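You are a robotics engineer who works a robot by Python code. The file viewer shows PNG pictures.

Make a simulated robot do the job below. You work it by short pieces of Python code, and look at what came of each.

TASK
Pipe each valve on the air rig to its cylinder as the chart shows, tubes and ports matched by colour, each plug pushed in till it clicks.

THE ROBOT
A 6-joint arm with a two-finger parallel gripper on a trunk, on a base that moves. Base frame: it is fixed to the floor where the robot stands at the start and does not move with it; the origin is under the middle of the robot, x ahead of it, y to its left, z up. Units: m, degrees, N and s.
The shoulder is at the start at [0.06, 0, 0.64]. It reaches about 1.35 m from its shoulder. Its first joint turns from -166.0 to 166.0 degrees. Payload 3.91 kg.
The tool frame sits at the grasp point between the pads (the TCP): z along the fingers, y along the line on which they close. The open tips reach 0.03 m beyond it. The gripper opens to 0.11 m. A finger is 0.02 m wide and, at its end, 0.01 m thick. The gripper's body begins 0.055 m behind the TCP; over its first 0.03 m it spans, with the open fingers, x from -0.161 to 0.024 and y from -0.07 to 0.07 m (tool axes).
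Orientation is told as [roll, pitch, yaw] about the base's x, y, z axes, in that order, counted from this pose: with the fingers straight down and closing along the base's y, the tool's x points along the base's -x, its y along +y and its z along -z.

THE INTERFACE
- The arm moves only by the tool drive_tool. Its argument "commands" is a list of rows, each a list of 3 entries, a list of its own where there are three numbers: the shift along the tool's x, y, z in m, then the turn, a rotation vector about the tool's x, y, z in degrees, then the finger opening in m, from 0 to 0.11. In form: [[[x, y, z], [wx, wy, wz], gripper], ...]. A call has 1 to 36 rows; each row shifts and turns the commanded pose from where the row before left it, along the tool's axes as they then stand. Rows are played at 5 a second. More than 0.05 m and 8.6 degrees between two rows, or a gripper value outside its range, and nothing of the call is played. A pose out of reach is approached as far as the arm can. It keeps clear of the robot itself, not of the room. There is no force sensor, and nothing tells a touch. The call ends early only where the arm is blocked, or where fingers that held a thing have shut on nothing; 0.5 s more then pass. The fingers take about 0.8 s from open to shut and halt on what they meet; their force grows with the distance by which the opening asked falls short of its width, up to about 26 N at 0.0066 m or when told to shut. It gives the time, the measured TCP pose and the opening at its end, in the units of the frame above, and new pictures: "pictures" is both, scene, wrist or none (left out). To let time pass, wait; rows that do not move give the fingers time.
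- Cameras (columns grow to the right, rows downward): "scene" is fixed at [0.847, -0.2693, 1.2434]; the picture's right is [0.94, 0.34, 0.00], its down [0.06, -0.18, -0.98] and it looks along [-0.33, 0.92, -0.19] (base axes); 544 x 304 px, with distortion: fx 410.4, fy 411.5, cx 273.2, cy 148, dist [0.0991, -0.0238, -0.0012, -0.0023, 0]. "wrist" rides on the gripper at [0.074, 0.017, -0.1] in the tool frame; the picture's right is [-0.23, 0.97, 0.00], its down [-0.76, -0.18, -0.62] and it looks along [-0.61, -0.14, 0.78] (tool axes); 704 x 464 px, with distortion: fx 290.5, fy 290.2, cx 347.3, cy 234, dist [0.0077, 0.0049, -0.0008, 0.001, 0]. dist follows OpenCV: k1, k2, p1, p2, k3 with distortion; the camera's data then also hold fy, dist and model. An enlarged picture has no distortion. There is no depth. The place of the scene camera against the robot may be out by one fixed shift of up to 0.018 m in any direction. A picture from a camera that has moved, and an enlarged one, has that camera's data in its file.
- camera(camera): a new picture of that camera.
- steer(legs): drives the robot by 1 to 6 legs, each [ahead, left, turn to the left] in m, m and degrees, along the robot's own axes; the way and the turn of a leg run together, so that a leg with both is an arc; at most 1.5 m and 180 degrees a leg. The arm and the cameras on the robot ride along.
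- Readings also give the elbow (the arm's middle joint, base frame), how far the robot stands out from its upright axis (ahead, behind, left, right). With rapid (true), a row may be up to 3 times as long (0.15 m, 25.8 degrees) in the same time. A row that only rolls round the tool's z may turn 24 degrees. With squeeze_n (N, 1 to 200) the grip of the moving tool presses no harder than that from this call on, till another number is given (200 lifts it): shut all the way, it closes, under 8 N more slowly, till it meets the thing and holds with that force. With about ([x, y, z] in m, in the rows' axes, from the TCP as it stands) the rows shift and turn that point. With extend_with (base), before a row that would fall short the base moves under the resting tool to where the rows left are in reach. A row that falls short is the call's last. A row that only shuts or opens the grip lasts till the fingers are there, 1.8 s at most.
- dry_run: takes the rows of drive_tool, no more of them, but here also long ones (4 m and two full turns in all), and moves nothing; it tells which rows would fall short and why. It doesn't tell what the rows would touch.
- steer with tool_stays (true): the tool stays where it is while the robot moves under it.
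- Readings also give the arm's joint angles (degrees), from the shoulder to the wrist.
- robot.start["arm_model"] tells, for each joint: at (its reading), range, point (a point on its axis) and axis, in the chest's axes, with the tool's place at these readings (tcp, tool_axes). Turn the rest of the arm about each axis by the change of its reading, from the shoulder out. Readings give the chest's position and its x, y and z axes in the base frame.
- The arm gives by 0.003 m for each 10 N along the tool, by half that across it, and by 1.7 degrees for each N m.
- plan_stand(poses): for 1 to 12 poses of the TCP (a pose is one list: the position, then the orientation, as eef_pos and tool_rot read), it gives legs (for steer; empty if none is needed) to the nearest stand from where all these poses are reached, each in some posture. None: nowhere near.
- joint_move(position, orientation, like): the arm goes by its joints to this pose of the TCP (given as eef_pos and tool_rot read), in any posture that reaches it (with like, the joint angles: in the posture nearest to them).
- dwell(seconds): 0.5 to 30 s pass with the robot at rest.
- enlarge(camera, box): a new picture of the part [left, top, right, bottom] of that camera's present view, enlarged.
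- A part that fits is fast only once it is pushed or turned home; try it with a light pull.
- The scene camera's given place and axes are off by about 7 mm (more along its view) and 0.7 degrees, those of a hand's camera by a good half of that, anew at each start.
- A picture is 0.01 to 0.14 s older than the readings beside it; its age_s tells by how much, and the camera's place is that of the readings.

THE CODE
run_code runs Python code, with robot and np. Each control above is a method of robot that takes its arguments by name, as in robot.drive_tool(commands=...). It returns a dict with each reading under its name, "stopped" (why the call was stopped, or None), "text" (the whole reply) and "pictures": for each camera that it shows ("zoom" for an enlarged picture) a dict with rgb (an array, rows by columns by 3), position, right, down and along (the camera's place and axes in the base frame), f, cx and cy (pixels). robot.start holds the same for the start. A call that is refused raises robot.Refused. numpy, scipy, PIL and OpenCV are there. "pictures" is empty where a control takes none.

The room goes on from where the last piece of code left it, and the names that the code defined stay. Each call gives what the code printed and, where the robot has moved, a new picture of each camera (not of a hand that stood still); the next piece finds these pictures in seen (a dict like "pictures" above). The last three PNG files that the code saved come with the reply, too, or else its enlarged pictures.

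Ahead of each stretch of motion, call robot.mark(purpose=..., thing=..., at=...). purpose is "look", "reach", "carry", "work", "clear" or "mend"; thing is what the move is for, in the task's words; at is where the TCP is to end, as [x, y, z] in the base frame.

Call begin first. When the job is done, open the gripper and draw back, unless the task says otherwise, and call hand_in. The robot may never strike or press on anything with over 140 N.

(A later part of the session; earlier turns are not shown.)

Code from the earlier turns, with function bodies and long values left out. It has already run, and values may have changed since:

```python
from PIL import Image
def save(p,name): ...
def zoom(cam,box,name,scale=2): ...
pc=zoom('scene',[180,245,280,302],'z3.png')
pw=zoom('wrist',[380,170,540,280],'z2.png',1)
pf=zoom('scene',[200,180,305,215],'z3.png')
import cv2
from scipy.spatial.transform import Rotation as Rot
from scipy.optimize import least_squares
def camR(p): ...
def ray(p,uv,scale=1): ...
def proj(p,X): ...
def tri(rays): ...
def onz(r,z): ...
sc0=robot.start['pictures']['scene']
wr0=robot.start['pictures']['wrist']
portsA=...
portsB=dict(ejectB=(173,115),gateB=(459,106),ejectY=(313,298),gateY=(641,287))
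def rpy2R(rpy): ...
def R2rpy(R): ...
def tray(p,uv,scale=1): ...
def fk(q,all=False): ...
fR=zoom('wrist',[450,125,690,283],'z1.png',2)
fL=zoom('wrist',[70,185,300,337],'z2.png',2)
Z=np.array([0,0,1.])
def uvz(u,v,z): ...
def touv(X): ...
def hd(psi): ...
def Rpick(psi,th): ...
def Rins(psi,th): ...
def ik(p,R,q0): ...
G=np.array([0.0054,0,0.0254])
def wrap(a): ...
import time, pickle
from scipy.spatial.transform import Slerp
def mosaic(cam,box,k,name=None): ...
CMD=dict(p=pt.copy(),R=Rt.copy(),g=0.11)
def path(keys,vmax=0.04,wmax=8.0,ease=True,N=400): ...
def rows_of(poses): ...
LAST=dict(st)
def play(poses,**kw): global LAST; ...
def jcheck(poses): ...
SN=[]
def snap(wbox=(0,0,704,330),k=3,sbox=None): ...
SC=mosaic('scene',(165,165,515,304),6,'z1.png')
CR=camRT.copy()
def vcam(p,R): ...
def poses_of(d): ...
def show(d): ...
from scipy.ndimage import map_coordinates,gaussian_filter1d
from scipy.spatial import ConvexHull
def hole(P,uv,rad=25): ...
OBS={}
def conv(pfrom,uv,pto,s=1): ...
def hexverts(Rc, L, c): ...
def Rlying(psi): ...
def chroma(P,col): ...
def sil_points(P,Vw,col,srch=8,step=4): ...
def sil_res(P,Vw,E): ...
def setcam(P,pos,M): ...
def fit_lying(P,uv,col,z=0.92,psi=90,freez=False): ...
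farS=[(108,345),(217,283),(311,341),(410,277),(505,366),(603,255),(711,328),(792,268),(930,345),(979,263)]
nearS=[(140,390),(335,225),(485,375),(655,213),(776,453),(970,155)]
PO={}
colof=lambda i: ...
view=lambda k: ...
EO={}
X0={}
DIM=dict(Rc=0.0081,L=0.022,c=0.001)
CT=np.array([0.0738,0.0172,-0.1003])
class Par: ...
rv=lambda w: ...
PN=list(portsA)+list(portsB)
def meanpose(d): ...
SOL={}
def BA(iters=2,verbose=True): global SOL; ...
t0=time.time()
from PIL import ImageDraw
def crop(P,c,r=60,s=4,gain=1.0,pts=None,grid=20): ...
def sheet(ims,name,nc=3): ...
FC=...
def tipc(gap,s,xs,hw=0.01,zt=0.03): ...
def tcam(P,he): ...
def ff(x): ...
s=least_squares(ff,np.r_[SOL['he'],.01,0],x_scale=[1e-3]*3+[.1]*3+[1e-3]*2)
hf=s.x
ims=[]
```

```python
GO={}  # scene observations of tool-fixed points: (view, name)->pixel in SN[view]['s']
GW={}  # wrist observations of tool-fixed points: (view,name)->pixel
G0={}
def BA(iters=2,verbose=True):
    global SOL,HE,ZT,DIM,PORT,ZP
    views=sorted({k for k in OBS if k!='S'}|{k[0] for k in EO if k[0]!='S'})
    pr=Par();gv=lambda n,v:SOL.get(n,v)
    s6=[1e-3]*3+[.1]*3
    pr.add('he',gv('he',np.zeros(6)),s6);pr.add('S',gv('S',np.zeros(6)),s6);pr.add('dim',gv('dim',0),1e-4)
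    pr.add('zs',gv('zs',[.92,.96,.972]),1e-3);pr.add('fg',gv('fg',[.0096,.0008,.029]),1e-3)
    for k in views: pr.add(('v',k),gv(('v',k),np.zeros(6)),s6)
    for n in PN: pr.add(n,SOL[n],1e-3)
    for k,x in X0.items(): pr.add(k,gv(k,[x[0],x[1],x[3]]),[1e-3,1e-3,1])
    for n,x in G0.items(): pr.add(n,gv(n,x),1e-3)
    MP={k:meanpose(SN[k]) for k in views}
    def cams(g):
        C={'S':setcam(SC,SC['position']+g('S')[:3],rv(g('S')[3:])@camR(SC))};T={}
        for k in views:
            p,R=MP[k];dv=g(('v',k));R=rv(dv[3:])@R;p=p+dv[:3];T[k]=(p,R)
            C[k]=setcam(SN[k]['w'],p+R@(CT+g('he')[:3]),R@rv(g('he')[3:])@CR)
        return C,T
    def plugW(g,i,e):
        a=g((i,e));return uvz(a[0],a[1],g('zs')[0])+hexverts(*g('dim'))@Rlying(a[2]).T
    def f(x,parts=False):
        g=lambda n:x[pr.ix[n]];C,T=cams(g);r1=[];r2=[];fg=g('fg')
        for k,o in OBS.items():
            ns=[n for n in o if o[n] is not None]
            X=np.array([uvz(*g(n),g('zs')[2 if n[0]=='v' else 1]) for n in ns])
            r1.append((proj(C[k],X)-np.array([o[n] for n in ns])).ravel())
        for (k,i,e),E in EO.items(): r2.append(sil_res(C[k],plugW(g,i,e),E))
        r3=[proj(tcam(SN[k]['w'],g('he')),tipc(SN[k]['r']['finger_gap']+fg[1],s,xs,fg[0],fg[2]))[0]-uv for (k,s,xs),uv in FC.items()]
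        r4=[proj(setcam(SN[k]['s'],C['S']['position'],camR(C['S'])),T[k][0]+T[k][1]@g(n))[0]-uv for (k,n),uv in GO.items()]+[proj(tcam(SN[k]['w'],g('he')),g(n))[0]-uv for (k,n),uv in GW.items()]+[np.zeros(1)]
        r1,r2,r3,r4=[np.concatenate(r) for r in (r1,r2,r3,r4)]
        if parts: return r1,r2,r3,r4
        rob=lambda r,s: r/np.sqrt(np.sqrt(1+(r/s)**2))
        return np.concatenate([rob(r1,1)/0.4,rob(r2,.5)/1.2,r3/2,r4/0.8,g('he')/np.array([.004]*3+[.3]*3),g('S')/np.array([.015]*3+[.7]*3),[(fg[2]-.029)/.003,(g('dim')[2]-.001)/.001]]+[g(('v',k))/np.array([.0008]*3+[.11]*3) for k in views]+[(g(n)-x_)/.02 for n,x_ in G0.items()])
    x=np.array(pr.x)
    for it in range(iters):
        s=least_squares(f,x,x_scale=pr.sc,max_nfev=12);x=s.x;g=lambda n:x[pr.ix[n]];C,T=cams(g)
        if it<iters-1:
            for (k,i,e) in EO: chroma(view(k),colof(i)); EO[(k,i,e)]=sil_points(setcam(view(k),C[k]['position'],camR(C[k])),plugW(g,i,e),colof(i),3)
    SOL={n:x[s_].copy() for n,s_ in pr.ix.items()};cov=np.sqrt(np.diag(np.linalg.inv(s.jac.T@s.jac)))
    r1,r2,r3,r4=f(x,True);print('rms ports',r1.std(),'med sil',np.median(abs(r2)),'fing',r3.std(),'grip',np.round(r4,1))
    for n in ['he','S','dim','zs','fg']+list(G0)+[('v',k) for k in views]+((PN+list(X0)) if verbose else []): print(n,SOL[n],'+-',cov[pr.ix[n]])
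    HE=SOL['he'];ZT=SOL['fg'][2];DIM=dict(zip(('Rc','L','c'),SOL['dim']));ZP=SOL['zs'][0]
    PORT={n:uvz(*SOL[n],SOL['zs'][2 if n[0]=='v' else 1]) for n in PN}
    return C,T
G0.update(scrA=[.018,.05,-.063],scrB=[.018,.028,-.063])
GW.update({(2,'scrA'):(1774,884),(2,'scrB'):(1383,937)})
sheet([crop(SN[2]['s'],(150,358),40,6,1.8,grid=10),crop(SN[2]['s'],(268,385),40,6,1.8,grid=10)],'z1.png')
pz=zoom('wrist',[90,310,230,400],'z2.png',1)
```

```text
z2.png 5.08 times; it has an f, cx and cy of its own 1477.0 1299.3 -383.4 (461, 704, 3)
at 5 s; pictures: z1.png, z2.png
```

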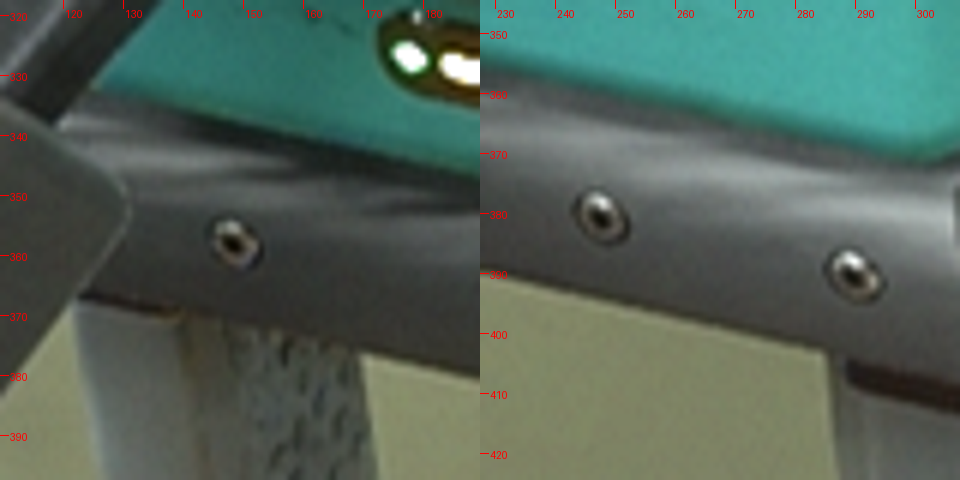

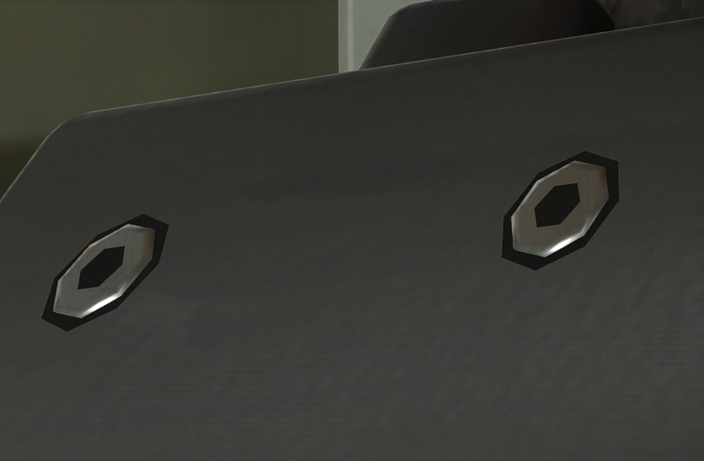

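```python
G0.update(scrC=[.018,-.028,-.063],scrD=[.018,-.05,-.063])
GW.update({(2,'scrC'):conv(pz,(557,205),SN[2]['w']),(2,'scrD'):conv(pz,(101.5,267.5),SN[2]['w'])})
GO.update({(2,'scrB'):(148.3,358),(2,'scrC'):(247.7,380.6),(2,'scrD'):(289.7,390.4)})
t0=time.time();C,T=BA(2);print(time.time()-t0, SOL['dim']*1e3)
Sc=C['S']
def sray(P,uv,s=1): return ray(setcam(P,Sc['position'],camR(Sc)),uv,s)
# rig shapes
for n,a,b in [('clampB top corner',(552,420),(920,701)),('valve1 top front +v',(322,468),(850,762)),('valve1 top front -v',(118,418),(788,771)),('manifold corner',(373,345),(857,703)),('plate corner',(1075,492),(1273,557))]:
    print(n,touv(tri([ray(C[2],a),ray(C[1],b)])[0]))
# gripper bits in the tool frame
def tl(k,uv,P=None):
    o,d_=sray(P or SN[k]['s'],uv);p,R=T[k];return R.T@(o-p),R.T@d_
def ony(r,y): o,d_=r; return o+d_*(y-o[1])/d_[1]
for n,uv,y in [('copper low',(490,263),-.02),('copper top',(470,112),-.02),('copper inner',(398,168),.02),('box low',(310,300),-.015),('tip',(250,540),-.06),('tip2',(297,531),-.06),('step',(245,480),-.064)]: print(n,ony(tl(1,uv),y))
for n,uv,y in [('cam low',(142,228),.017),('cam out',(92,187),.017),('cam top',(145,128),.017),('cable',(125,120),.017)]: print(n,ony(tl(1,uv,SN[1]['s2']),y))
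```

```text
rms ports 0.0790518448058925 med sil 0.24585505088815157 fing 1.1789164772545373 grip [-0.1 -0.3 -0.   0.4 -0.   0.3  0.  -0.  -0.  -0.   0.   0.   0.   0.   0. ]
he [-0.0047 -0.0017  0.0028 -0.0905 -0.0993  0.2361] +- [0.0006 0.0004 0.0018 0.0841 0.0787 0.1074]
S [ 0.0162  0.0014 -0.0021  0.5256  0.4521 -0.2727] +- [0.0027 0.0029 0.0018 0.0217 0.0319 0.13  ]
dim [0.008  0.0239 0.0005] +- [0.     0.0002 0.0002]
zs [0.9233 0.9658 0.9799] +- [0.0019 0.0019 0.0019]
fg [0.0097 0.0014 0.0272] +- [0.0001 0.0009 0.0022]
scrA [ 0.0177  0.0497 -0.0631] +- [0.0146 0.0097 0.0098]
scrB [ 0.0227  0.0254 -0.0664] +- [0.0013 0.0004 0.0019]
scrC [ 0.023  -0.0254 -0.0666] +- [0.0007 0.0004 0.0018]
scrD [ 0.0231 -0.0461 -0.0667] +- [0.0007 0.0005 0.0018]
('v', 0) [ 0.0003 -0.0002  0.0003 -0.0188 -0.0371 -0.0184] +- [0.0007 0.0007 0.0007 0.0961 0.0877 0.0842]
('v', 1) [-0.0005  0.0002 -0.0001  0.0062 -0.0357 -0.081 ] +- [0.0005 0.0005 0.0006 0.0752 0.0774 0.0727]
('v', 2) [ 0.0002 -0.     -0.0002 -0.0584  0.0618  0.0752] +- [0.0007 0.0007 0.0006 0.0811 0.0688 0.0783]
clampY [0.8895 0.4554] +- [0.0011 0.001 ]
stopY [0.9577 0.4543] +- [0.0013 0.0012]
doorY [1.0258 0.4533] +- [0.0015 0.0013]
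clampB [0.8882 0.3531] +- [0.0011 0.001 ]
stopB [0.9563 0.3521] +- [0.0013 0.0011]
doorB [1.0245 0.3512] +- [0.0015 0.0012]
v1B [0.9315 0.2933] +- [0.0013 0.001 ]
v2B [0.9311 0.2582] +- [0.0013 0.0011]
v3B [0.9306 0.2231] +- [0.0013 0.0012]
v4B [0.9302 0.1882] +- [0.0014 0.0012]
v5B [0.9296 0.1528] +- [0.0014 0.0012]
v1Y [0.9756 0.2927] +- [0.0014 0.0011]
v2Y [0.9751 0.2576] +- [0.0014 0.0011]
v3Y [0.9747 0.2225] +- [0.0014 0.0012]
v4Y [0.9743 0.1877] +- [0.0015 0.0013]
v5Y [0.9737 0.1523] +- [0.0015 0.0013]
ejectB [0.8848 0.0942] +- [0.0014 0.0012]
gateB [0.9529 0.0933] +- [0.0015 0.0013]
ejectY [ 0.8834 -0.0081] +- [0.0016 0.0015]
gateY [ 0.9515 -0.0091] +- [0.0017 0.0015]
(1, 'f') [ 0.6063  0.4163 89.3432] +- [0.0007 0.0008 0.8097]
(2, 'f') [ 0.6315  0.4664 89.3926] +- [0.0007 0.0008 0.7836]
(3, 'f') [ 0.6553  0.4157 89.1903] +- [0.0007 0.0007 0.3889]
(4, 'f') [ 0.6805  0.4655 89.4009] +- [0.0007 0.0008 0.4809]
(5, 'f') [ 0.7016  0.3895 88.6833] +- [0.0008 0.0008 0.6292]
(6, 'f') [ 0.731   0.4807 89.3739] +- [0.0008 0.0009 0.3374]
(7, 'f') [ 0.7535  0.4143 89.2065] +- [0.0008 0.0008 0.6656]
(8, 'f') [ 0.7787  0.4641 89.3729] +- [0.0008 0.0009 0.3783]
(9, 'f') [ 0.8056  0.3961 89.4979] +- [0.0009 0.0009 0.3659]
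(10, 'f') [ 0.8279  0.4634 89.2431] +- [0.001  0.001  0.5235]
(1, 'n') [  0.6008  -0.0113 -90.355 ] +- [0.0013 0.0014 0.409 ]
(2, 'n') [  0.626    0.0384 -90.3171] +- [0.0012 0.0013 0.4457]
(3, 'n') [  0.6499  -0.0121 -90.3656] +- [0.0013 0.0014 0.4102]
(4, 'n') [  0.6751   0.0377 -90.3665] +- [0.0012 0.0013 0.5205]
(5, 'n') [  0.6904  -0.0381 -91.25  ] +- [0.0014 0.0014 0.3935]
(6, 'n') [  0.7256   0.0528 -90.2735] +- [0.0012 0.0013 0.5905]
(7, 'n') [  0.7481  -0.0136 -90.4341] +- [0.0014 0.0014 0.5249]
(8, 'n') [  0.7732   0.0362 -90.3009] +- [0.0013 0.0013 0.5793]
(9, 'n') [  0.8009  -0.0315 -90.3439] +- [0.0015 0.0015 0.4993]
(10, 'n') [  0.8223   0.0358 -90.4967] +- [0.0014 0.0013 0.4743]
14.808504819869995 [ 8.0194 23.8891  0.512 ]
clampB top corner [0.872  0.3411 0.9615]
valve1 top front +v [0.891  0.3074 0.9731]
valve1 top front -v [0.8925 0.2809 0.9715]
manifold corner [0.8853 0.3133 0.9442]
plate corner [0.857  0.5145 0.924 ]
copper low [-0.1296 -0.02   -0.0608]
copper top [-0.13   -0.02   -0.1303]
copper inner [-0.1044  0.02   -0.1041]
box low [-0.0442 -0.015  -0.0616]
tip [ 0.0117 -0.06    0.0263]
tip2 [-0.0099 -0.06    0.0277]
step [ 0.0095 -0.064  -0.0031]
cam low [ 0.0837  0.017  -0.0979]
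cam out [ 0.098   0.017  -0.1166]
cam top [ 0.0745  0.017  -0.1335]
cable [ 0.0809  0.017  -0.1378]
at 5 s; pictures: none, as the robot has not moved
```

```python
OFF=uvz(-.0005,-.0009,.0025)   # true minus commanded
HW=0.0097
def pickpose(F,psi,th,back=0.015,clear=0.0007):
    """F: centre of the hex's front face"""
    R=Rpick(psi,th);corner=F-hd(psi)*back-Z*(0.00694-clear)
    return corner-R@np.array([HW,0,ZT]),R
def wcam(P,p,R): return setcam(P,p+R@(CT+HE[:3]),R@rv(HE[3:])@CR)
WI=dict(f=290.5,fy=290.2,cx=347.3,cy=234.,dist=wr0['dist'])
F=uvz(*SOL[(10,'f')][:2],ZP);p,R=pickpose(F-OFF,89.3,43)
ps=path([(p+Z*0.03,R,0.026)],vmax=0.03);jcheck(ps);play(ps)
d=snap(); Image.fromarray(d['w']['rgb']).save('z1.png')
c=proj(sc0,CMD['p'])[0]
d['s']=mosaic('scene',(c[0]-54,c[1]-85,c[0]+54,c[1]+30),5,'z2.png'); show(d)
```

```text
joints ok [-48.  17.   0.  75.  28.  66. -82.] [-47.  24.   0.  77.  47.  69. -43.] max step [0. 2. 0. 1. 5. 2. 9.]
t=7.0 rows=6 err uvz mm [-1.4  0.9  0.6] deg [-0.2  -0.13 -0.25] gap 0.0259 q [-47.  24.   0.  76.  47.  66. -82.] 
eef [-1.4  0.9  0.6] [-0.2  -0.13 -0.25]
cam [-1.  -1.1  1. ] [-0.13  0.02 -0.09]
fk [-4.1 -1.8  6. ] [-0.02 -0.35 -0.1 ]
at 7 s; pictures: scene, wrist, z2.png
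```

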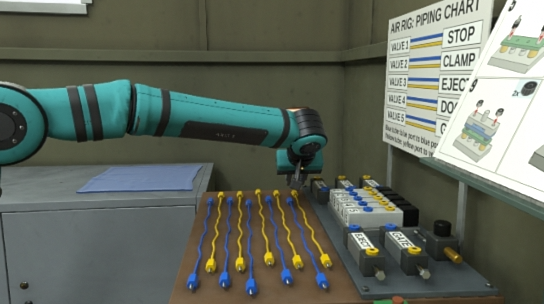

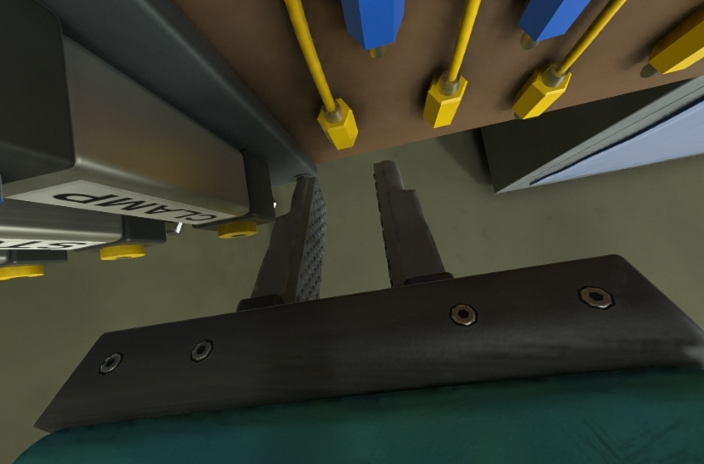

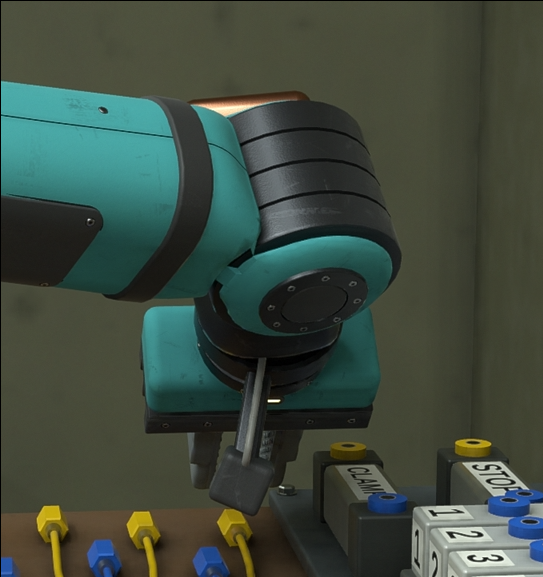

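View /workdir/runs/start0/z1.png

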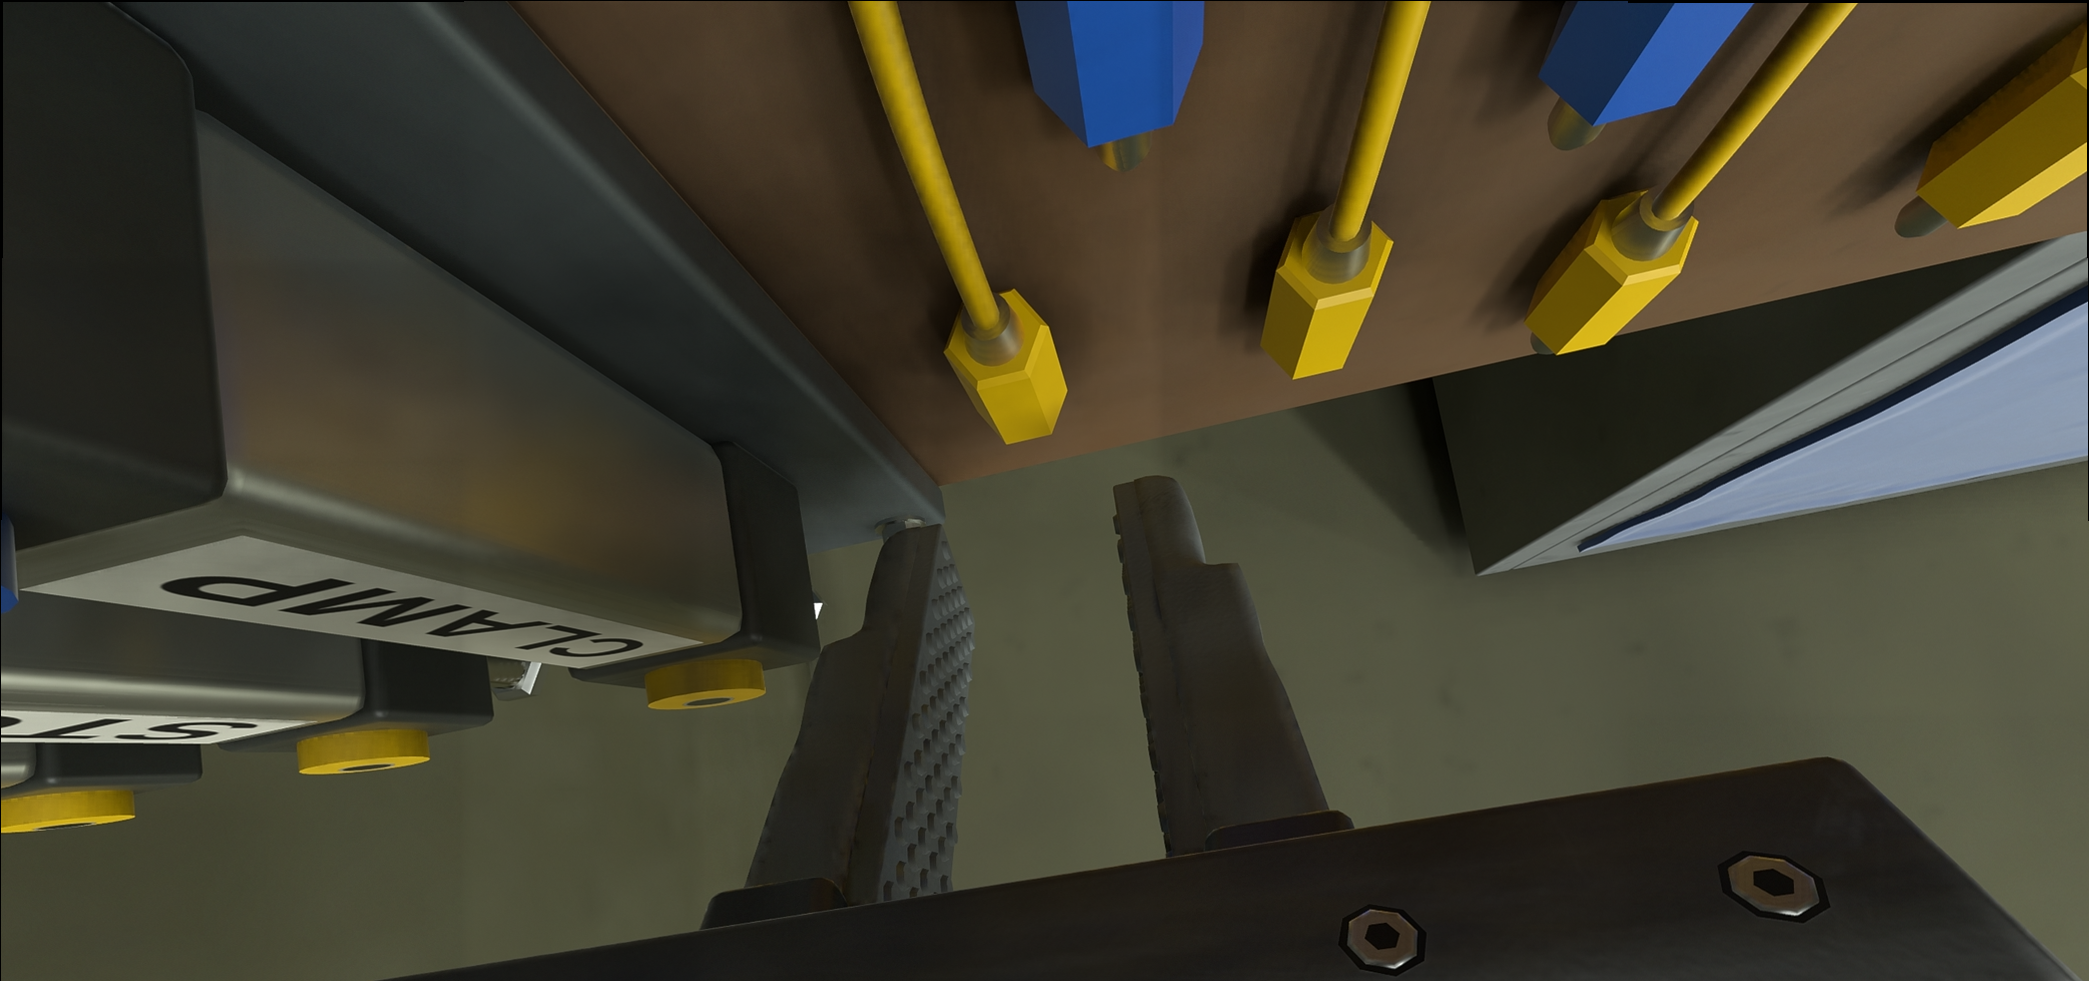

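```python
k=3;P=SN[k]['w'];p,R=meanpose(SN[k]);Q=wcam(P,p,R)
for i in (6,8,10):
    a=SOL[(i,'f')];x,E=fit_lying(Q,proj(Q,uvz(a[0],a[1]-.012,ZP))[0],'Y',z=ZP,psi=89.3,freez=True);print(i,x,len(E));EO[(k,i,'f')]=E
OBS[3]=dict(clampY=np.array([707.5,701.5]),stopY=np.array([365.5,767.7]),doorY=np.array([63,825.5]))
FC.update({(3,1,1):(1113,486),(3,-1,1):(942,524)})
Qs=setcam(SN[3]['s'],Sc['position'],camR(Sc));pts=proj(Qs,np.array([p+R@SOL[n] for n in G0]));print(pts)
sheet([crop(SN[3]['s'],(188,420),40,6,1.8,pts,grid=10),crop(SN[3]['s'],(330,420),40,6,1.8,pts,grid=10),crop(P,(1005,365),80,3,1,EO[(3,10,'f')][:,2:])],'z1.png')
```

```text
6 [ 0.7294  0.482   0.9222 89.0468] 103
8 [ 0.7774  0.4647  0.9224 89.1777] 94
10 [ 0.8266  0.4654  0.9217 89.2399] 77
[[153.3281 420.4172]
 [203.6894 424.7239]
 [306.472  422.6338]
 [348.237  421.6729]]
at 7 s; pictures: z1.png
```

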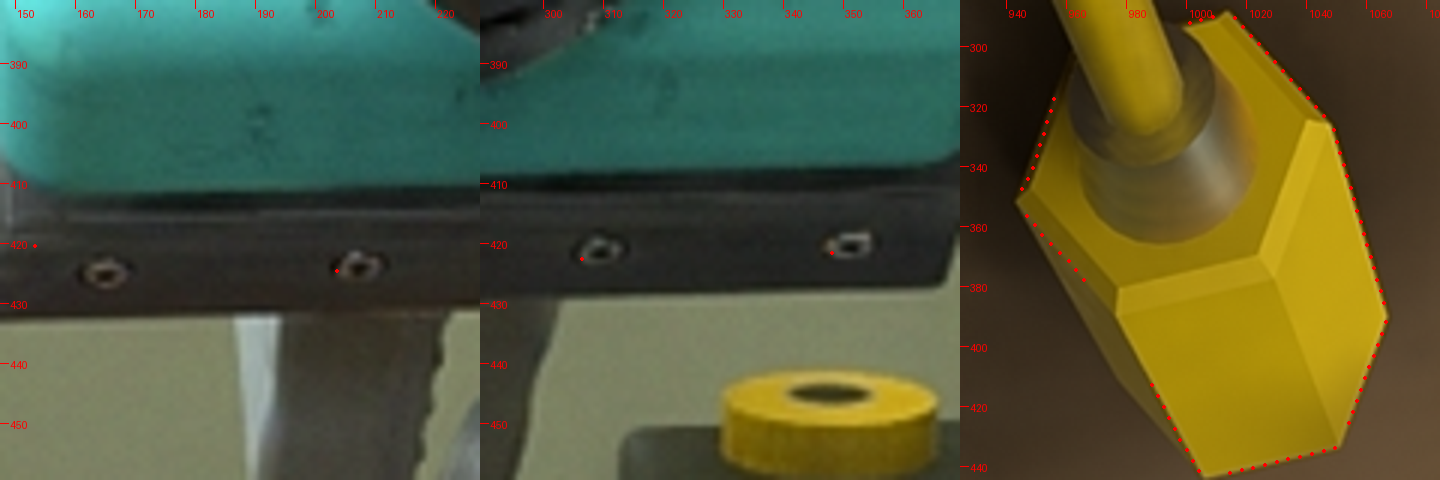

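```python
def hexverts(Rc,L,c,c2=0.001):
    a=np.radians(90+60*np.arange(6));ring=np.stack([np.cos(a),np.sin(a),0*a],1)
    return np.r_[ring*Rc,ring*Rc+[0,0,-L+c],ring*(Rc-c2)+[0,0,-L]]
FACES=[list(range(6)),list(range(12,18))]+[[i,(i+1)%6,6+(i+1)%6,6+i] for i in range(6)]+[[6+i,6+(i+1)%6,12+(i+1)%6,12+i] for i in range(6)]
def inpoly(poly,p,m=0): return cv2.pointPolygonTest(poly,(float(p[0]),float(p[1])),True)>-m
def edge_points(P,Vw,srch=2.5,step=4,occ=None,minmag=3):
    if 'f32' not in P: P['f32']=P['rgb'].astype(np.float32)
    im=P['f32'];H,Wd=im.shape[:2];uv=proj(P,Vw);cen=Vw[:12].mean(0);ed=set()
    for f_ in FACES:
        n=np.cross(Vw[f_[1]]-Vw[f_[0]],Vw[f_[2]]-Vw[f_[1]]);n/=np.linalg.norm(n);c=Vw[f_].mean(0)
        if n@(c-cen)<0:n=-n
        w=P['position']-c
        if n@w/np.linalg.norm(w)>0.0:
            for a,b in zip(f_,np.roll(f_,-1)): ed.add((min(a,b),max(a,b)))
    bk=Vw[12:].mean(0);ax=Vw[:6].mean(0)-bk;ax/=np.linalg.norm(ax);e1=Vw[12]-bk;e1/=np.linalg.norm(e1);e2=np.cross(ax,e1)
    an=np.linspace(0,2*np.pi,20);ci=np.outer(np.cos(an),e1)+np.outer(np.sin(an),e2);polys=[]
    if ax@(P['position']-bk)<0:
        polys=[cv2.convexHull(proj(P,np.r_[bk+ci*.0043,bk-ax*.006+ci*.0034]).astype(np.float32)),cv2.convexHull(proj(P,np.r_[bk+ci*.0022,bk-ax*.03+ci*.0025]).astype(np.float32))]
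    out=[];t=np.arange(-srch-3,srch+3.01,0.25);ed=list(ed)
    A_=uv[[e[0] for e in ed]];D_=uv[[e[1] for e in ed]]-A_
    for m,(i,j) in enumerate(ed):
        e=uv[j]-uv[i];l=np.linalg.norm(e)
        if l<9: continue
        n=np.array([e[1],-e[0]])/l
        for s in np.arange(4,l-3.5,step):
            c=uv[i]+e*s/l
            if c.min()<srch+6 or c[0]>Wd-srch-7 or c[1]>H-srch-7: continue
            if any(inpoly(pl,c,3) for pl in polys): continue
            if occ is not None and occ(Vw[i]+(Vw[j]-Vw[i])*s/l): continue
            tt=np.clip(((c-A_)*D_).sum(1)/(D_**2).sum(1),0,1);ds=np.linalg.norm(A_+tt[:,None]*D_-c,axis=1);ds[m]=99
            if ds.min()<3: continue
            pts=(c+t[:,None]*n)[None]+(np.arange(-2,3)[:,None]*e/l)[:,None]
            pr=np.stack([map_coordinates(im[...,q],[pts[...,1],pts[...,0]],order=1).mean(0) for q in range(3)],1)
            g=np.sqrt((gaussian_filter1d(pr,3,axis=0,order=1)**2)@np.array([1,2,.5]))*4
            ks=np.nonzero((g[1:-1]>g[:-2])&(g[1:-1]>=g[2:])&(abs(t[1:-1])<=srch)&(g[1:-1]>minmag))[0]+1
            if len(ks)==0: continue
            k=ks[np.argmax(np.sqrt(g[ks])*np.exp(-0.5*(t[ks]/srch)**2))]
            dt=0.25*0.5*(g[k-1]-g[k+1])/(g[k-1]-2*g[k]+g[k+1]);x=c+(t[k]+dt)*n;out.append((i,j,x[0],x[1]))
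    return np.array(out).reshape(-1,4)
P=SN[3]['w'];P['f32']=P['rgb'].astype(np.float32);Q=wcam(P,p,R)
x=np.array([.008,.024,.001,.001, .7294,.482,.9222,89.2,.7774,.4647,.9224,89.2,.8266,.4645,.9222,89.2])
Wk=lambda x,m:uvz(*x[4+4*m:7+4*m])+hexverts(.008,*x[1:4])@Rlying(x[7+4*m]).T
for s_ in (4,3,2,1.5):
    Es=[edge_points(Q,Wk(x,m),s_,3) for m in range(3)]
    s=least_squares(lambda x:np.concatenate([sil_res(Q,Wk(x,m),Es[m]) for m in range(3)]),x,loss='cauchy',f_scale=.5,x_scale=[1e-3]*4+[1e-3,1e-3,1e-3,1]*3);x=s.x
    print(x[:4]*1e3,x[4:],np.median(abs(s.fun)),[len(e) for e in Es])
sheet([crop(P,proj(Q,Wk(x,m)).mean(0),100,3,1,Es[m][:,2:]) for m in range(3)],'z1.png')
```

```text
[ 8.     23.7795  1.0047  1.0245] [ 0.7306  0.4794  0.9231 89.0161  0.7778  0.4629  0.9231 89.0828  0.8265  0.4622  0.9231 89.1692] 0.05195670340911254 [269, 225, 212]
[ 8.     23.7776  1.0049  1.0245] [ 0.7307  0.4794  0.9231 89.0127  0.7778  0.4629  0.9231 89.082   0.8265  0.4622  0.9231 89.1717] 0.051570832523892385 [273, 226, 214]
[ 8.     23.7776  1.0048  1.0245] [ 0.7307  0.4794  0.9231 89.0118  0.7778  0.4629  0.9231 89.082   0.8265  0.4622  0.9231 89.1717] 0.05167362986778613 [272, 226, 214]
[ 8.     23.7776  1.0048  1.0245] [ 0.7307  0.4794  0.9231 89.0118  0.7778  0.4629  0.9231 89.082   0.8265  0.4622  0.9231 89.1717] 0.051674270281875045 [272, 226, 214]
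at 7 s; pictures: z1.png
```

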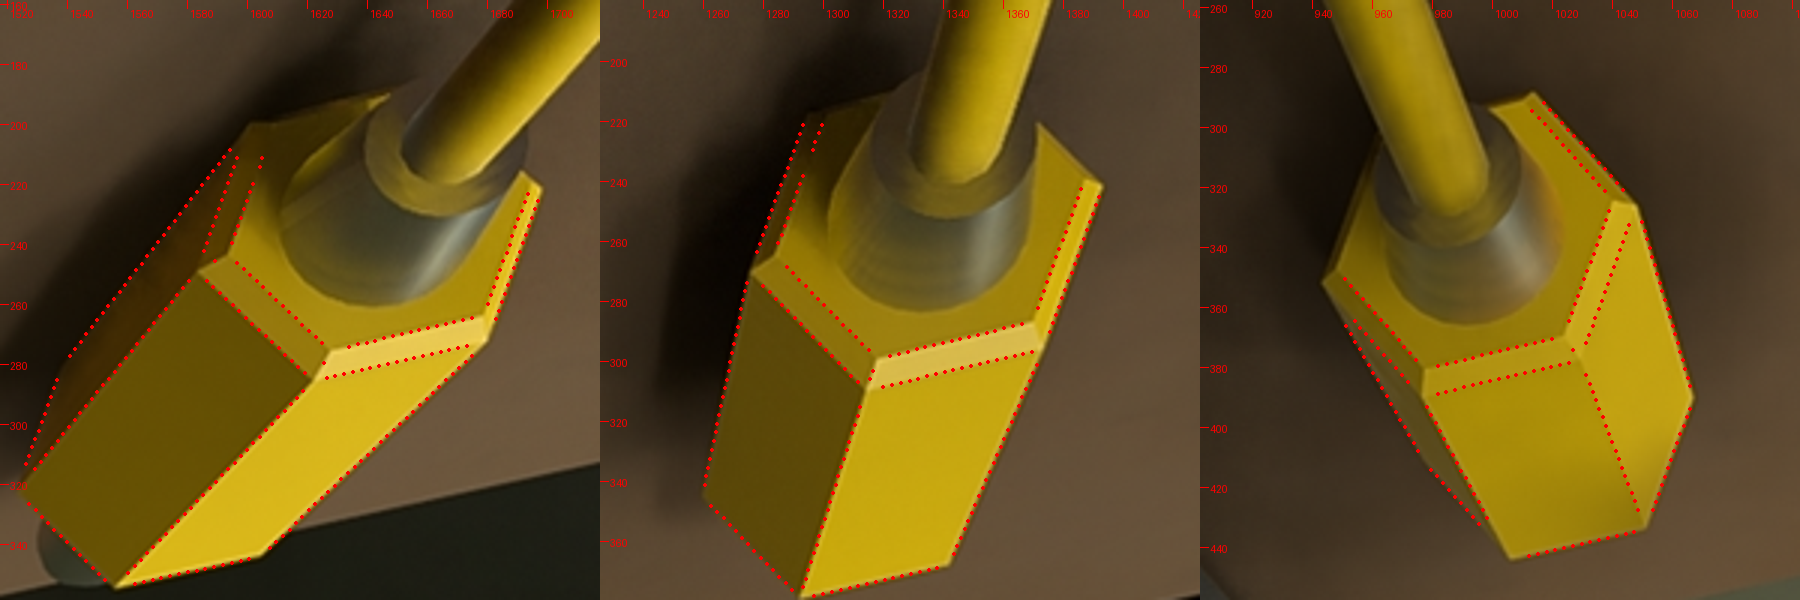

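```python
import inspect
DIM=dict(Rc=.008083,L=.024,c=.001,c2=.00103);HV=hexverts(**DIM)
def prep(P):
    if 'f32' not in P: P['f32']=P['rgb'].astype(np.float32)
    return P
def BA(iters=2,verbose=True):
    global SOL,HE,ZT,PORT,ZP,Sc
    views=sorted({k for k in OBS if k!='S'}|{k[0] for k in EO if k[0]!='S'})
    pr=Par();gv=lambda n,v:SOL.get(n,v)
    s6=[1e-3]*3+[.1]*3
    pr.add('he',SOL['he'],s6);pr.add('S',SOL['S'],s6);pr.add('zs',SOL['zs'],1e-3);pr.add('fg',SOL['fg'],1e-3)
    for k in views: pr.add(('v',k),gv(('v',k),np.zeros(6)),s6)
    for n in PN: pr.add(n,SOL[n],1e-3)
    for k in X0: pr.add(k,SOL[k],[1e-3,1e-3,1])
    for n,x in G0.items(): pr.add(n,gv(n,x),1e-3)
    MP={k:meanpose(SN[k]) for k in views}
    def cams(g):
        C={'S':setcam(prep(SC),SC['position']+g('S')[:3],rv(g('S')[3:])@camR(SC))};T={}
        for k in views:
            p,R=MP[k];dv=g(('v',k));R=rv(dv[3:])@R;p=p+dv[:3];T[k]=(p,R)
            C[k]=setcam(prep(SN[k]['w']),p+R@(CT+g('he')[:3]),R@rv(g('he')[3:])@CR)
        return C,T
    def plugW(g,i,e):
        a=g((i,e));return uvz(a[0],a[1],g('zs')[0])+HV@Rlying(a[2]).T
    def f(x,parts=False):
        g=lambda n:x[pr.ix[n]];C,T=cams(g);r1=[];r2=[];fg=g('fg')
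        for k,o in OBS.items():
            ns=[n for n in o if o[n] is not None]
            X=np.array([uvz(*g(n),g('zs')[2 if n[0]=='v' else 1]) for n in ns])
            r1.append((proj(C[k],X)-np.array([o[n] for n in ns])).ravel())
        for (k,i,e),E in EO.items(): r2.append(sil_res(C[k],plugW(g,i,e),E))
        r3=[proj(tcam(SN[k]['w'],g('he')),tipc(SN[k]['r']['finger_gap']+fg[1],s,xs,fg[0],fg[2]))[0]-uv for (k,s,xs),uv in FC.items()]
        r4=[proj(setcam(SN[k]['s'],C['S']['position'],camR(C['S'])),T[k][0]+T[k][1]@g(n))[0]-uv for (k,n),uv in GO.items()]+[proj(tcam(SN[k]['w'],g('he')),g(n))[0]-uv for (k,n),uv in GW.items()]
        r1,r2,r3,r4=[np.concatenate(r) for r in (r1,r2,r3,r4)]
        if parts: return r1,r2,r3,r4
        rob=lambda r,s: r/np.sqrt(np.sqrt(1+(r/s)**2))
        return np.concatenate([rob(r1,1)/0.3,rob(r2,.2)/0.6,r3/2,r4/0.6,g('he')/np.array([.004]*3+[.3]*3),g('S')/np.array([.015]*3+[.7]*3),[(fg[2]-.029)/.003]]+[g(('v',k))/np.array([.0008]*3+[.11]*3) for k in views]+[(g(n)-x_)/.02 for n,x_ in G0.items()])
    x=np.array(pr.x)
    for it in range(iters):
        s=least_squares(f,x,x_scale=pr.sc,max_nfev=12);x=s.x;g=lambda n:x[pr.ix[n]];C,T=cams(g)
        if it<iters-1:
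            for (k,i,e) in EO: EO[(k,i,e)]=edge_points(C[k],plugW(g,i,e),2)
    SOL={n:x[s_].copy() for n,s_ in pr.ix.items()};cov=np.sqrt(np.diag(np.linalg.inv(s.jac.T@s.jac)))
    r1,r2,r3,r4=f(x,True);print('rms ports',r1.std(),'med sil',np.median(abs(r2)),'fing',r3.std(),'grip',np.round(r4,1))
    for n in ['he','S','zs','fg']+[('v',k) for k in views]+((list(G0)+PN+list(X0)) if verbose else []): print(n,SOL[n],'+-',cov[pr.ix[n]])
    HE=SOL['he'];ZT=SOL['fg'][2];ZP=SOL['zs'][0];Sc=C['S']
    PORT={n:uvz(*SOL[n],SOL['zs'][2 if n[0]=='v' else 1]) for n in PN}
    return C,T
for m,i in enumerate((6,8,10)): EO[(3,i,'f')]=Es[m]
GO.update({(3,'scrA'):(164.9,425),(3,'scrB'):(207,424),(3,'scrC'):(309.3,421.4),(3,'scrD'):(351,420.3)})
C,T=BA(3)
for k in T: print(k,np.round(touv(T[k][0]-SN[k]['cp'])*1e3,1),np.round(touv(np.degrees(Rot.from_matrix(T[k][1]@SN[k]['cR'].T).as_rotvec())),2))
```

```text
rms ports 0.08173022482345524 med sil 0.07213233853878584 fing 1.1253197189844915 grip [-0.2 -0.  -0.1  0.4 -0.1  0.3  0.1 -0.1  0.1 -0.2  0.1 -0.   0.1  0.   0.  -0.  -0.  -0.   0.   0.1  0.   0.1]
he [-0.0045 -0.0018  0.0035 -0.092  -0.1409  0.2075] +- [0.0004 0.0003 0.0014 0.0713 0.0597 0.0925]
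S [ 0.0139  0.0031 -0.0026  0.5152  0.4004 -0.3216] +- [0.0019 0.0012 0.0013 0.0145 0.0187 0.109 ]
zs [0.9229 0.9655 0.9795] +- [0.0013 0.0013 0.0013]
fg [0.0097 0.0014 0.0279] +- [0.0001 0.0005 0.0016]
('v', 0) [ 0.0005 -0.0003  0.0001 -0.03   -0.055  -0.0303] +- [0.0005 0.0007 0.0007 0.0904 0.0769 0.0785]
('v', 1) [-0.0008  0.0002 -0.0007  0.0424 -0.0461 -0.0791] +- [0.0005 0.0005 0.0005 0.0646 0.0631 0.0615]
('v', 2) [-0.0005  0.0002 -0.0003 -0.1156  0.0336  0.0394] +- [0.0004 0.0005 0.0004 0.0655 0.0554 0.063 ]
('v', 3) [ 0.0008 -0.      0.0009  0.0201 -0.0218  0.0553] +- [0.0005 0.0005 0.0005 0.0634 0.0594 0.0658]
scrA [ 0.0233  0.046  -0.0661] +- [0.0005 0.0003 0.0014]
scrB [ 0.0233  0.0253 -0.0661] +- [0.0006 0.0002 0.0014]
scrC [ 0.0233 -0.0252 -0.0661] +- [0.0004 0.0003 0.0014]
scrD [ 0.0234 -0.0459 -0.0661] +- [0.0004 0.0003 0.0014]
clampY [0.8889 0.4556] +- [0.0005 0.0009]
stopY [0.9569 0.4546] +- [0.0005 0.001 ]
doorY [1.0249 0.4536] +- [0.0005 0.0011]
clampB [0.8874 0.3536] +- [0.0005 0.0009]
stopB [0.9555 0.3526] +- [0.0005 0.0009]
doorB [1.0236 0.3517] +- [0.0006 0.001 ]
v1B [0.9306 0.2939] +- [0.0006 0.0009]
v2B [0.9302 0.2589] +- [0.0006 0.0009]
v3B [0.9297 0.2238] +- [0.0007 0.001 ]
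v4B [0.9292 0.189 ] +- [0.0007 0.001 ]
v5B [0.9287 0.1538] +- [0.0008 0.001 ]
v1Y [0.9747 0.2933] +- [0.0006 0.001 ]
v2Y [0.9742 0.2583] +- [0.0006 0.001 ]
v3Y [0.9737 0.2233] +- [0.0007 0.001 ]
v4Y [0.9733 0.1887] +- [0.0007 0.001 ]
v5Y [0.9728 0.1534] +- [0.0008 0.001 ]
ejectB [0.8839 0.0954] +- [0.0008 0.0009]
gateB [0.952  0.0945] +- [0.0008 0.001 ]
ejectY [ 0.8825 -0.0065] +- [0.001  0.0009]
gateY [ 0.9505 -0.0075] +- [0.001 0.001]
(1, 'f') [ 0.6062  0.4165 89.2562] +- [0.0005 0.0007 0.6683]
(2, 'f') [ 0.6314  0.4664 89.1611] +- [0.0005 0.0009 0.8087]
(3, 'f') [ 0.6552  0.4158 89.21  ] +- [0.0005 0.0007 0.1927]
(4, 'f') [ 0.6803  0.4654 89.2264] +- [0.0005 0.0007 0.2129]
(5, 'f') [ 0.7015  0.3897 88.4126] +- [0.0005 0.0007 0.2545]
(6, 'f') [ 0.7308  0.4807 89.1794] +- [0.0005 0.0007 0.126 ]
(7, 'f') [ 0.7531  0.4145 89.2417] +- [0.0005 0.0007 0.4087]
(8, 'f') [ 0.7783  0.4641 89.2048] +- [0.0005 0.0008 0.1266]
(9, 'f') [ 0.8053  0.3964 89.3365] +- [0.0005 0.0008 0.1675]
(10, 'f') [ 0.8274  0.4635 89.2746] +- [0.0005 0.0008 0.1284]
(1, 'n') [  0.6002  -0.0096 -90.7399] +- [0.001  0.0008 0.1977]
(2, 'n') [  0.6254   0.04   -90.73  ] +- [0.0009 0.0008 0.2167]
(3, 'n') [  0.6492  -0.0104 -90.7518] +- [0.001  0.0008 0.1976]
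(4, 'n') [  0.6745   0.0393 -90.7163] +- [0.0009 0.0008 0.2121]
(5, 'n') [  0.6897  -0.0363 -91.5163] +- [0.001  0.0008 0.2   ]
(6, 'n') [  0.725    0.0546 -90.7108] +- [0.0009 0.0008 0.2486]
(7, 'n') [  0.7474  -0.0117 -90.7194] +- [0.001  0.0008 0.207 ]
(8, 'n') [  0.7726   0.038  -90.6736] +- [0.0009 0.0008 0.2516]
(9, 'n') [  0.8002  -0.0296 -90.5949] +- [0.001  0.0008 0.223 ]
(10, 'n') [  0.8216   0.0374 -90.7751] +- [0.0009 0.0008 0.2416]
0 [ 0.5 -0.5  0.3] [-0.05 -0.04 -0.03]
1 [-0.3 -1.   2. ] [-0.06  0.    0.07]
2 [-1.3 -0.1  1.9] [-0.19 -0.2   0.15]
3 [-0.4 -0.5  1.7] [-0.16 -0.08 -0.11]
at 7 s; pictures: none, as the robot has not moved
```

```python
OFF=T[3][0]-CMD['p']; print(touv(OFF))
F=uvz(*SOL[(10,'f')][:2],ZP);p,R=pickpose(F-OFF,89.3,43)
play(path([(p,R,0.026)],vmax=0.012))
def wz(box=(287,135,404,212)): return prep(mosaic('wrist',box,6))
def finger_occ(Q,gap):
    o=Q['position']
    def occ(X):
        for s in (1,-1):
            lo=np.array([-HW-.0003,min(s*(gap/2-.0001),s*(gap/2+.011)),-.06]);hi=np.array([HW+.0003,max(s*(gap/2-.0001),s*(gap/2+.011)),ZT+.0003])
            d_=X-o;t0=(lo-o)/d_;t1=(hi-o)/d_;a=np.minimum(t0,t1).max();b=np.maximum(t0,t1).min()
            if a<b and a<1: return True
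        return False
    return occ
def fit6(Q,F,Rp,col,occ=None,coarse=True,prior=None):
    W_=lambda x:F+x[:3]+HV@(Rp@rv(x[3:])).T
    x=np.zeros(6);sc=[1e-3]*3+[1]*3;pw_=np.array([.005]*3+[10]*3) if prior is None else np.array(prior)
    if coarse:
        chroma(Q,col)
        for s_ in (30,20,10):
            E=sil_points(Q,W_(x),col,s_,5)
            if len(E)>5: x=least_squares(lambda x:np.r_[sil_res(Q,W_(x),E)/3,x/pw_*3],x,loss='soft_l1',f_scale=.5,x_scale=sc).x
    for s_ in (8,6,4,3,2):
        E=edge_points(Q,W_(x),s_,5,occ,2)
        s=least_squares(lambda x:np.r_[sil_res(Q,W_(x),E),x/pw_],x,loss='cauchy',f_scale=s_/5,x_scale=sc);x=s.x
    r=abs(s.fun[:-6]);return F+x[:3],Rp@rv(x[3:]),E,(int((r<.5).sum()),len(r),round(float(np.median(r)),2))
def descr(Ft,Rp):
    a=Rp[:,2];th=np.degrees(np.arctan2(-a[0],a[2]));cor=np.array([HW,0,ZT])
    return 'theta %.2f side %.2f roll %.1f | back %.1f depth %.1f y %.1f'%(th,np.degrees(np.arcsin(a[1])),np.degrees(np.arcsin(Rp[1,0])),(Ft-cor)@a*1e3,(cor-Ft)@np.array([a[2],0,-a[0]])*1e3,(Ft-a*.015)[1]*1e3)
def inhand(Ft,Rp,col,name='z1.png',gap=None,P=None):
    P=P or wz();Q=tcam(P,HE);occ=finger_occ(Q,(gap or LAST['finger_gap']))
    best=None
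    for co,ro in [(False,0),(True,0),(True,30),(True,15),(True,-15)]:
        o=fit6(Q,Ft,Rp@rv([0,0,ro]),col,occ,co)
        if best is None or o[3][0]>best[3][0]: best=o
        if best[3][0]>0.85*best[3][1] and best[3][0]>100: break
    Ft,Rp,E,q=best;print('in hand',descr(Ft,Rp),q)
    im=Image.fromarray(P['rgb']);dr=ImageDraw.Draw(im)
    for e in E: dr.point((e[2],e[3]),fill='red')
    if name: im.save(name)
    return Ft,Rp
Ft=CMD['R'].T@(F-OFF-CMD['p']);Rp=CMD['R'].T@Rlying(89.3);print(descr(Ft,Rp))
Ft,Rp=inhand(Ft,Rp,'Y')
```

```text
[-0.0004 -0.0005  0.0017]
t=8.1 rows=4 err uvz mm [-0.7 -1.7  3.3] deg [-0.2  -0.07 -0.27] gap 0.0259 q [-47.  24.   0.  79.  48.  64. -84.] 
theta 43.00 side 0.00 roll 0.0 | back 15.0 depth 6.2 y -0.0
in hand theta 43.15 side 0.12 roll -0.0 | back 15.6 depth 5.0 y -0.2 (248, 262, 0.06)
at 8 s; pictures: scene, wrist, z1.png
```

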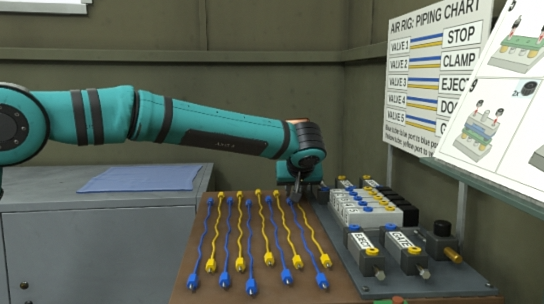

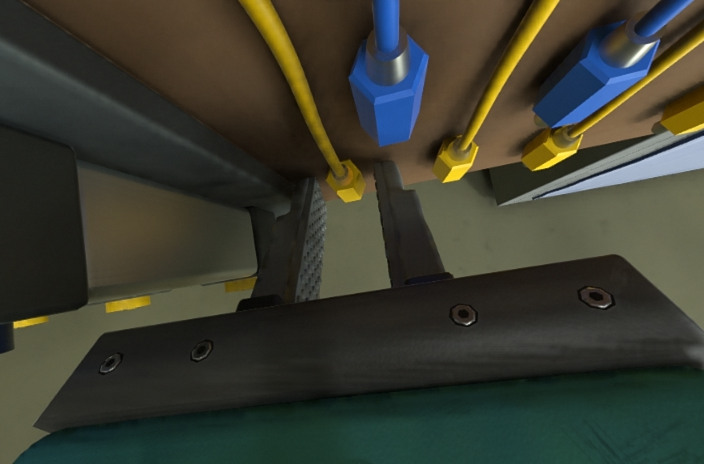

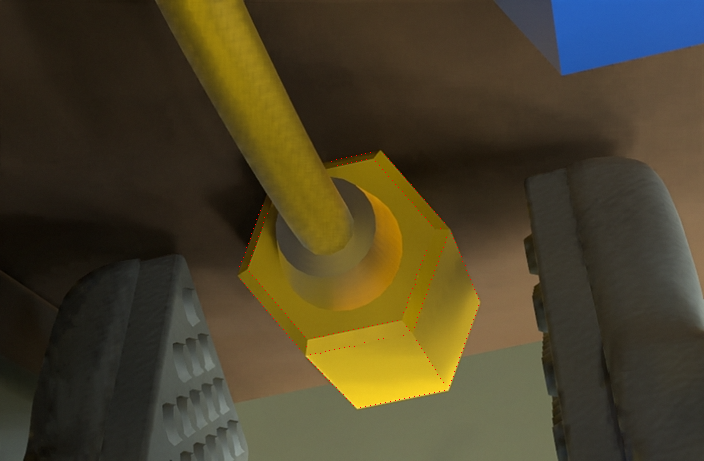

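```python
p=CMD['p']-Z*0.001
play([(p,CMD['R'],0.021),(p,CMD['R'],0.0)])
Ft,Rp=inhand(Ft,Rp,'Y')
```

```text
t=9.1 rows=2 err uvz mm [-1.4 -0.5  2.6] deg [-0.1   0.07 -0.13] gap 0.0145 q [-47.  24.   0.  79.  48.  64. -84.] 
in hand theta 43.52 side -1.33 roll 1.0 | back 14.9 depth 6.3 y -0.1 (235, 237, 0.06)
at 9 s; pictures: scene, wrist, z1.png
```

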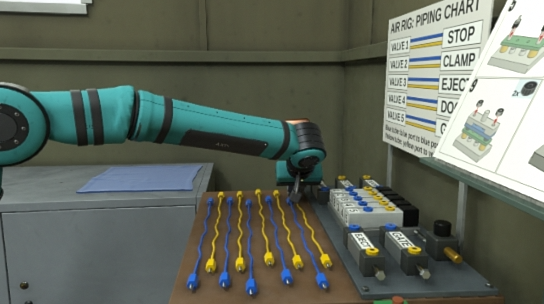

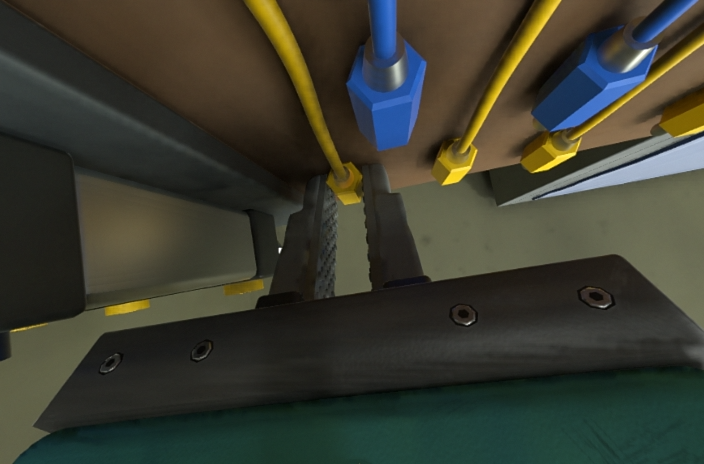

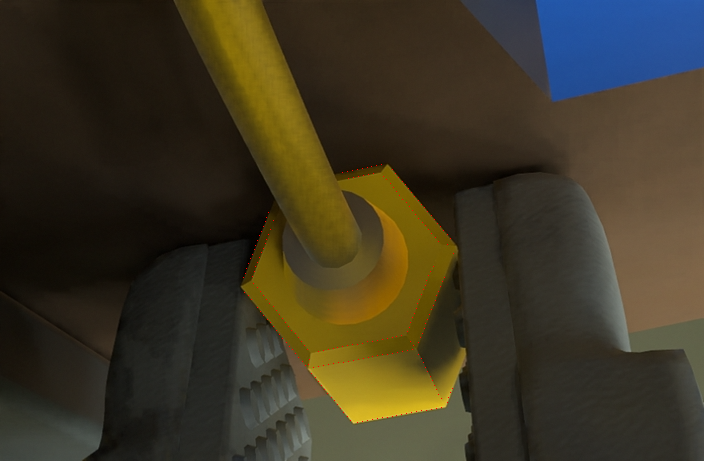

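```python
print('stem',touv(onz(ray(C[1],(1032,229)),ZP))[1]-SOL[(5,'f')][1],'collar',SOL[(5,'f')][1]-touv(onz(ray(C[1],(900,237)),ZP))[1]-.024)
def boxpts(lo,hi,st=0.006):
    g=[np.linspace(a,b,max(2,int(np.ceil((b-a)/st))+1)) for a,b in zip(lo,hi)];X=np.stack(np.meshgrid(*g,indexing='ij'),-1).reshape(-1,3)
    return X[(np.isclose(X,lo)|np.isclose(X,hi)).any(1)]
def handpts(g):
    H={}
    H['finger']=np.concatenate([boxpts([-.01,g/2,-.003],[.01,g/2+.0105,ZT],.003)*[1,s,1] for s in (1,-1)]+[boxpts([-.011,g/2,-.058],[.011,g/2+.015,-.003],.004)*[1,s,1] for s in (1,-1)])
    H['body']=np.r_[boxpts([-.023,-.056,-.075],[.023,.056,-.058]),boxpts([-.026,-.058,-.105],[.026,.058,-.075]),boxpts([-.047,-.018,-.1],[-.023,.018,-.061])]
    H['copper']=boxpts([-.023,-.029,-.031],[.023,.029,.031])@rv([0,-30,0]).T+[-.131,0,-.095]
    H['cam']=boxpts([-.012,-.012,-.026],[.012,.012,0])@CR.T+CT
    H['wrist']=boxpts([-.04,-.05,-.255],[.04,.05,-.105],.012)
    return H
# obstacles in (u,v,z): lo, hi
def obstacles():
    O={'table':([.56,-.07,.8],[1.09,.52,.916]),'plate':([.851,-.068,.9],[1.07,.515,.924]),'manifold':([.883,.133,.9],[1.04,.315,.945]),'valves':([.888,.138,.9],[1.03,.309,.976]),
       'reg':([.995,.02,.9],[1.05,.085,.985]),'chart':([1.075,-.07,.9],[1.12,.56,1.5]),'cabinet':([-.3,.53,0],[.57,1.0,.95])}
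    for c in ('clamp','stop','door','eject','gate'):
        a,b=touv(PORT[c+'B']),touv(PORT[c+'Y']);O[c]=(np.r_[np.minimum(a,b)[:2]-[.018,.014],.9],np.r_[np.maximum(a,b)[:2]+[.018,.014],.961])
    return O
DONE={}
def clearance(poses,skip=(),only=None):
    res={};O=obstacles()
    for k,(p,R,g) in enumerate(poses):
        for hn,X in handpts(max(g,0.0145)).items():
            Y=touv(p+X@R.T);ds={}
            for n,(lo,hi) in O.items():
                e=np.maximum(np.array(lo)-Y,Y-np.array(hi));ds[n]=(np.linalg.norm(np.maximum(e,0),axis=1)+np.minimum(e.max(1),0)).min()
            for n in PN:
                if n in skip: continue
                a=touv(PORT[n])
                for r_,h_ in ([(.0095,0)]+([(.0081,.025),(.004,.031)] if n in DONE else [])):
                    e=np.stack([np.linalg.norm(Y[:,:2]-a[:2],axis=1)-r_,Y[:,2]-a[2]-h_],1);ds[n]=min(ds.get(n,9),(np.linalg.norm(np.maximum(e,0),axis=1)+np.minimum(e.max(1),0)).min())
            n=min(ds,key=ds.get)
            if hn not in res or ds[n]<res[hn][0]: res[hn]=(ds[n],n,k)
    print('clear mm:',{h:(round(float(v[0])*1e3,1),v[1],v[2]) for h,v in res.items()});return min(v[0] for v in res.values())
def inspose(port,psi,Ft,Rp,h):
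    """tool pose that puts the hex's front face h above the port, axis straight down"""
    a=Rp[:,2];y=np.array([0,1.,0]);y=y-a*(a@y);y/=np.linalg.norm(y);At=np.array([np.cross(y,a),y,a]).T
    Aw=np.array([hd(psi),np.cross(-Z,hd(psi)),-Z]).T;R=Aw@At.T
    return port+Z*h-R@Ft,R
ph,Rh=inspose(PORT['v5Y']-OFF,-1,Ft,Rp,0.04)
def gpose(Pg,R): return Pg-R@G
sl=Slerp([0,1],Rot.from_matrix([CMD['R'],Rh]));R1=sl(.08).as_matrix();R2=sl(.55).as_matrix()
keys=[(gpose(uvz(.83,.425,.98),R1),R1,0),(gpose(uvz(.885,.29,1.08),R2),R2,0),(ph,Rh,0)]
ps=path(keys,vmax=.03);jcheck(ps);clearance(ps);print(len(ps))
```

```text
stem 0.012386878711520555 collar 0.0057421385610383555
joints ok [ -47.   18.    0.   57.  -16.   45. -159.] [-39.  24.   0.  77.  47.  83. -84.] max step [1. 1. 0. 3. 5. 7. 6.]
clear mm: {'finger': (6.4, 'plate', 0), 'body': (17.4, 'clampB', 0), 'copper': (60.9, 'eject', 17), 'cam': (40.9, 'table', 0), 'wrist': (32.0, 'valves', 0)}
18
at 9 s; pictures: none, as the robot has not moved
```

```python
robot.mark(purpose='carry',thing='yellow tube plug to valve 5 yellow port',at=(ph-Z*.025).tolist())
play(ps[:10])
def rigview(name='z2.png',box=(165,130,515,304),k=3): return mosaic('scene',box,k,name)
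rigview()
Ft,Rp=inhand(Ft,Rp,'Y')
```

```text
t=11.8 rows=10 err uvz mm [-1.  -1.1  2.7] deg [0.03 0.13 0.07] gap 0.0145 q [ -45.   23.    0.   57.    7.   82. -118.] 
in hand theta 43.69 side -1.25 roll 1.2 | back 15.0 depth 6.3 y -0.1 (234, 240, 0.05)
at 12 s; pictures: scene, wrist, z2.png, z1.png
```

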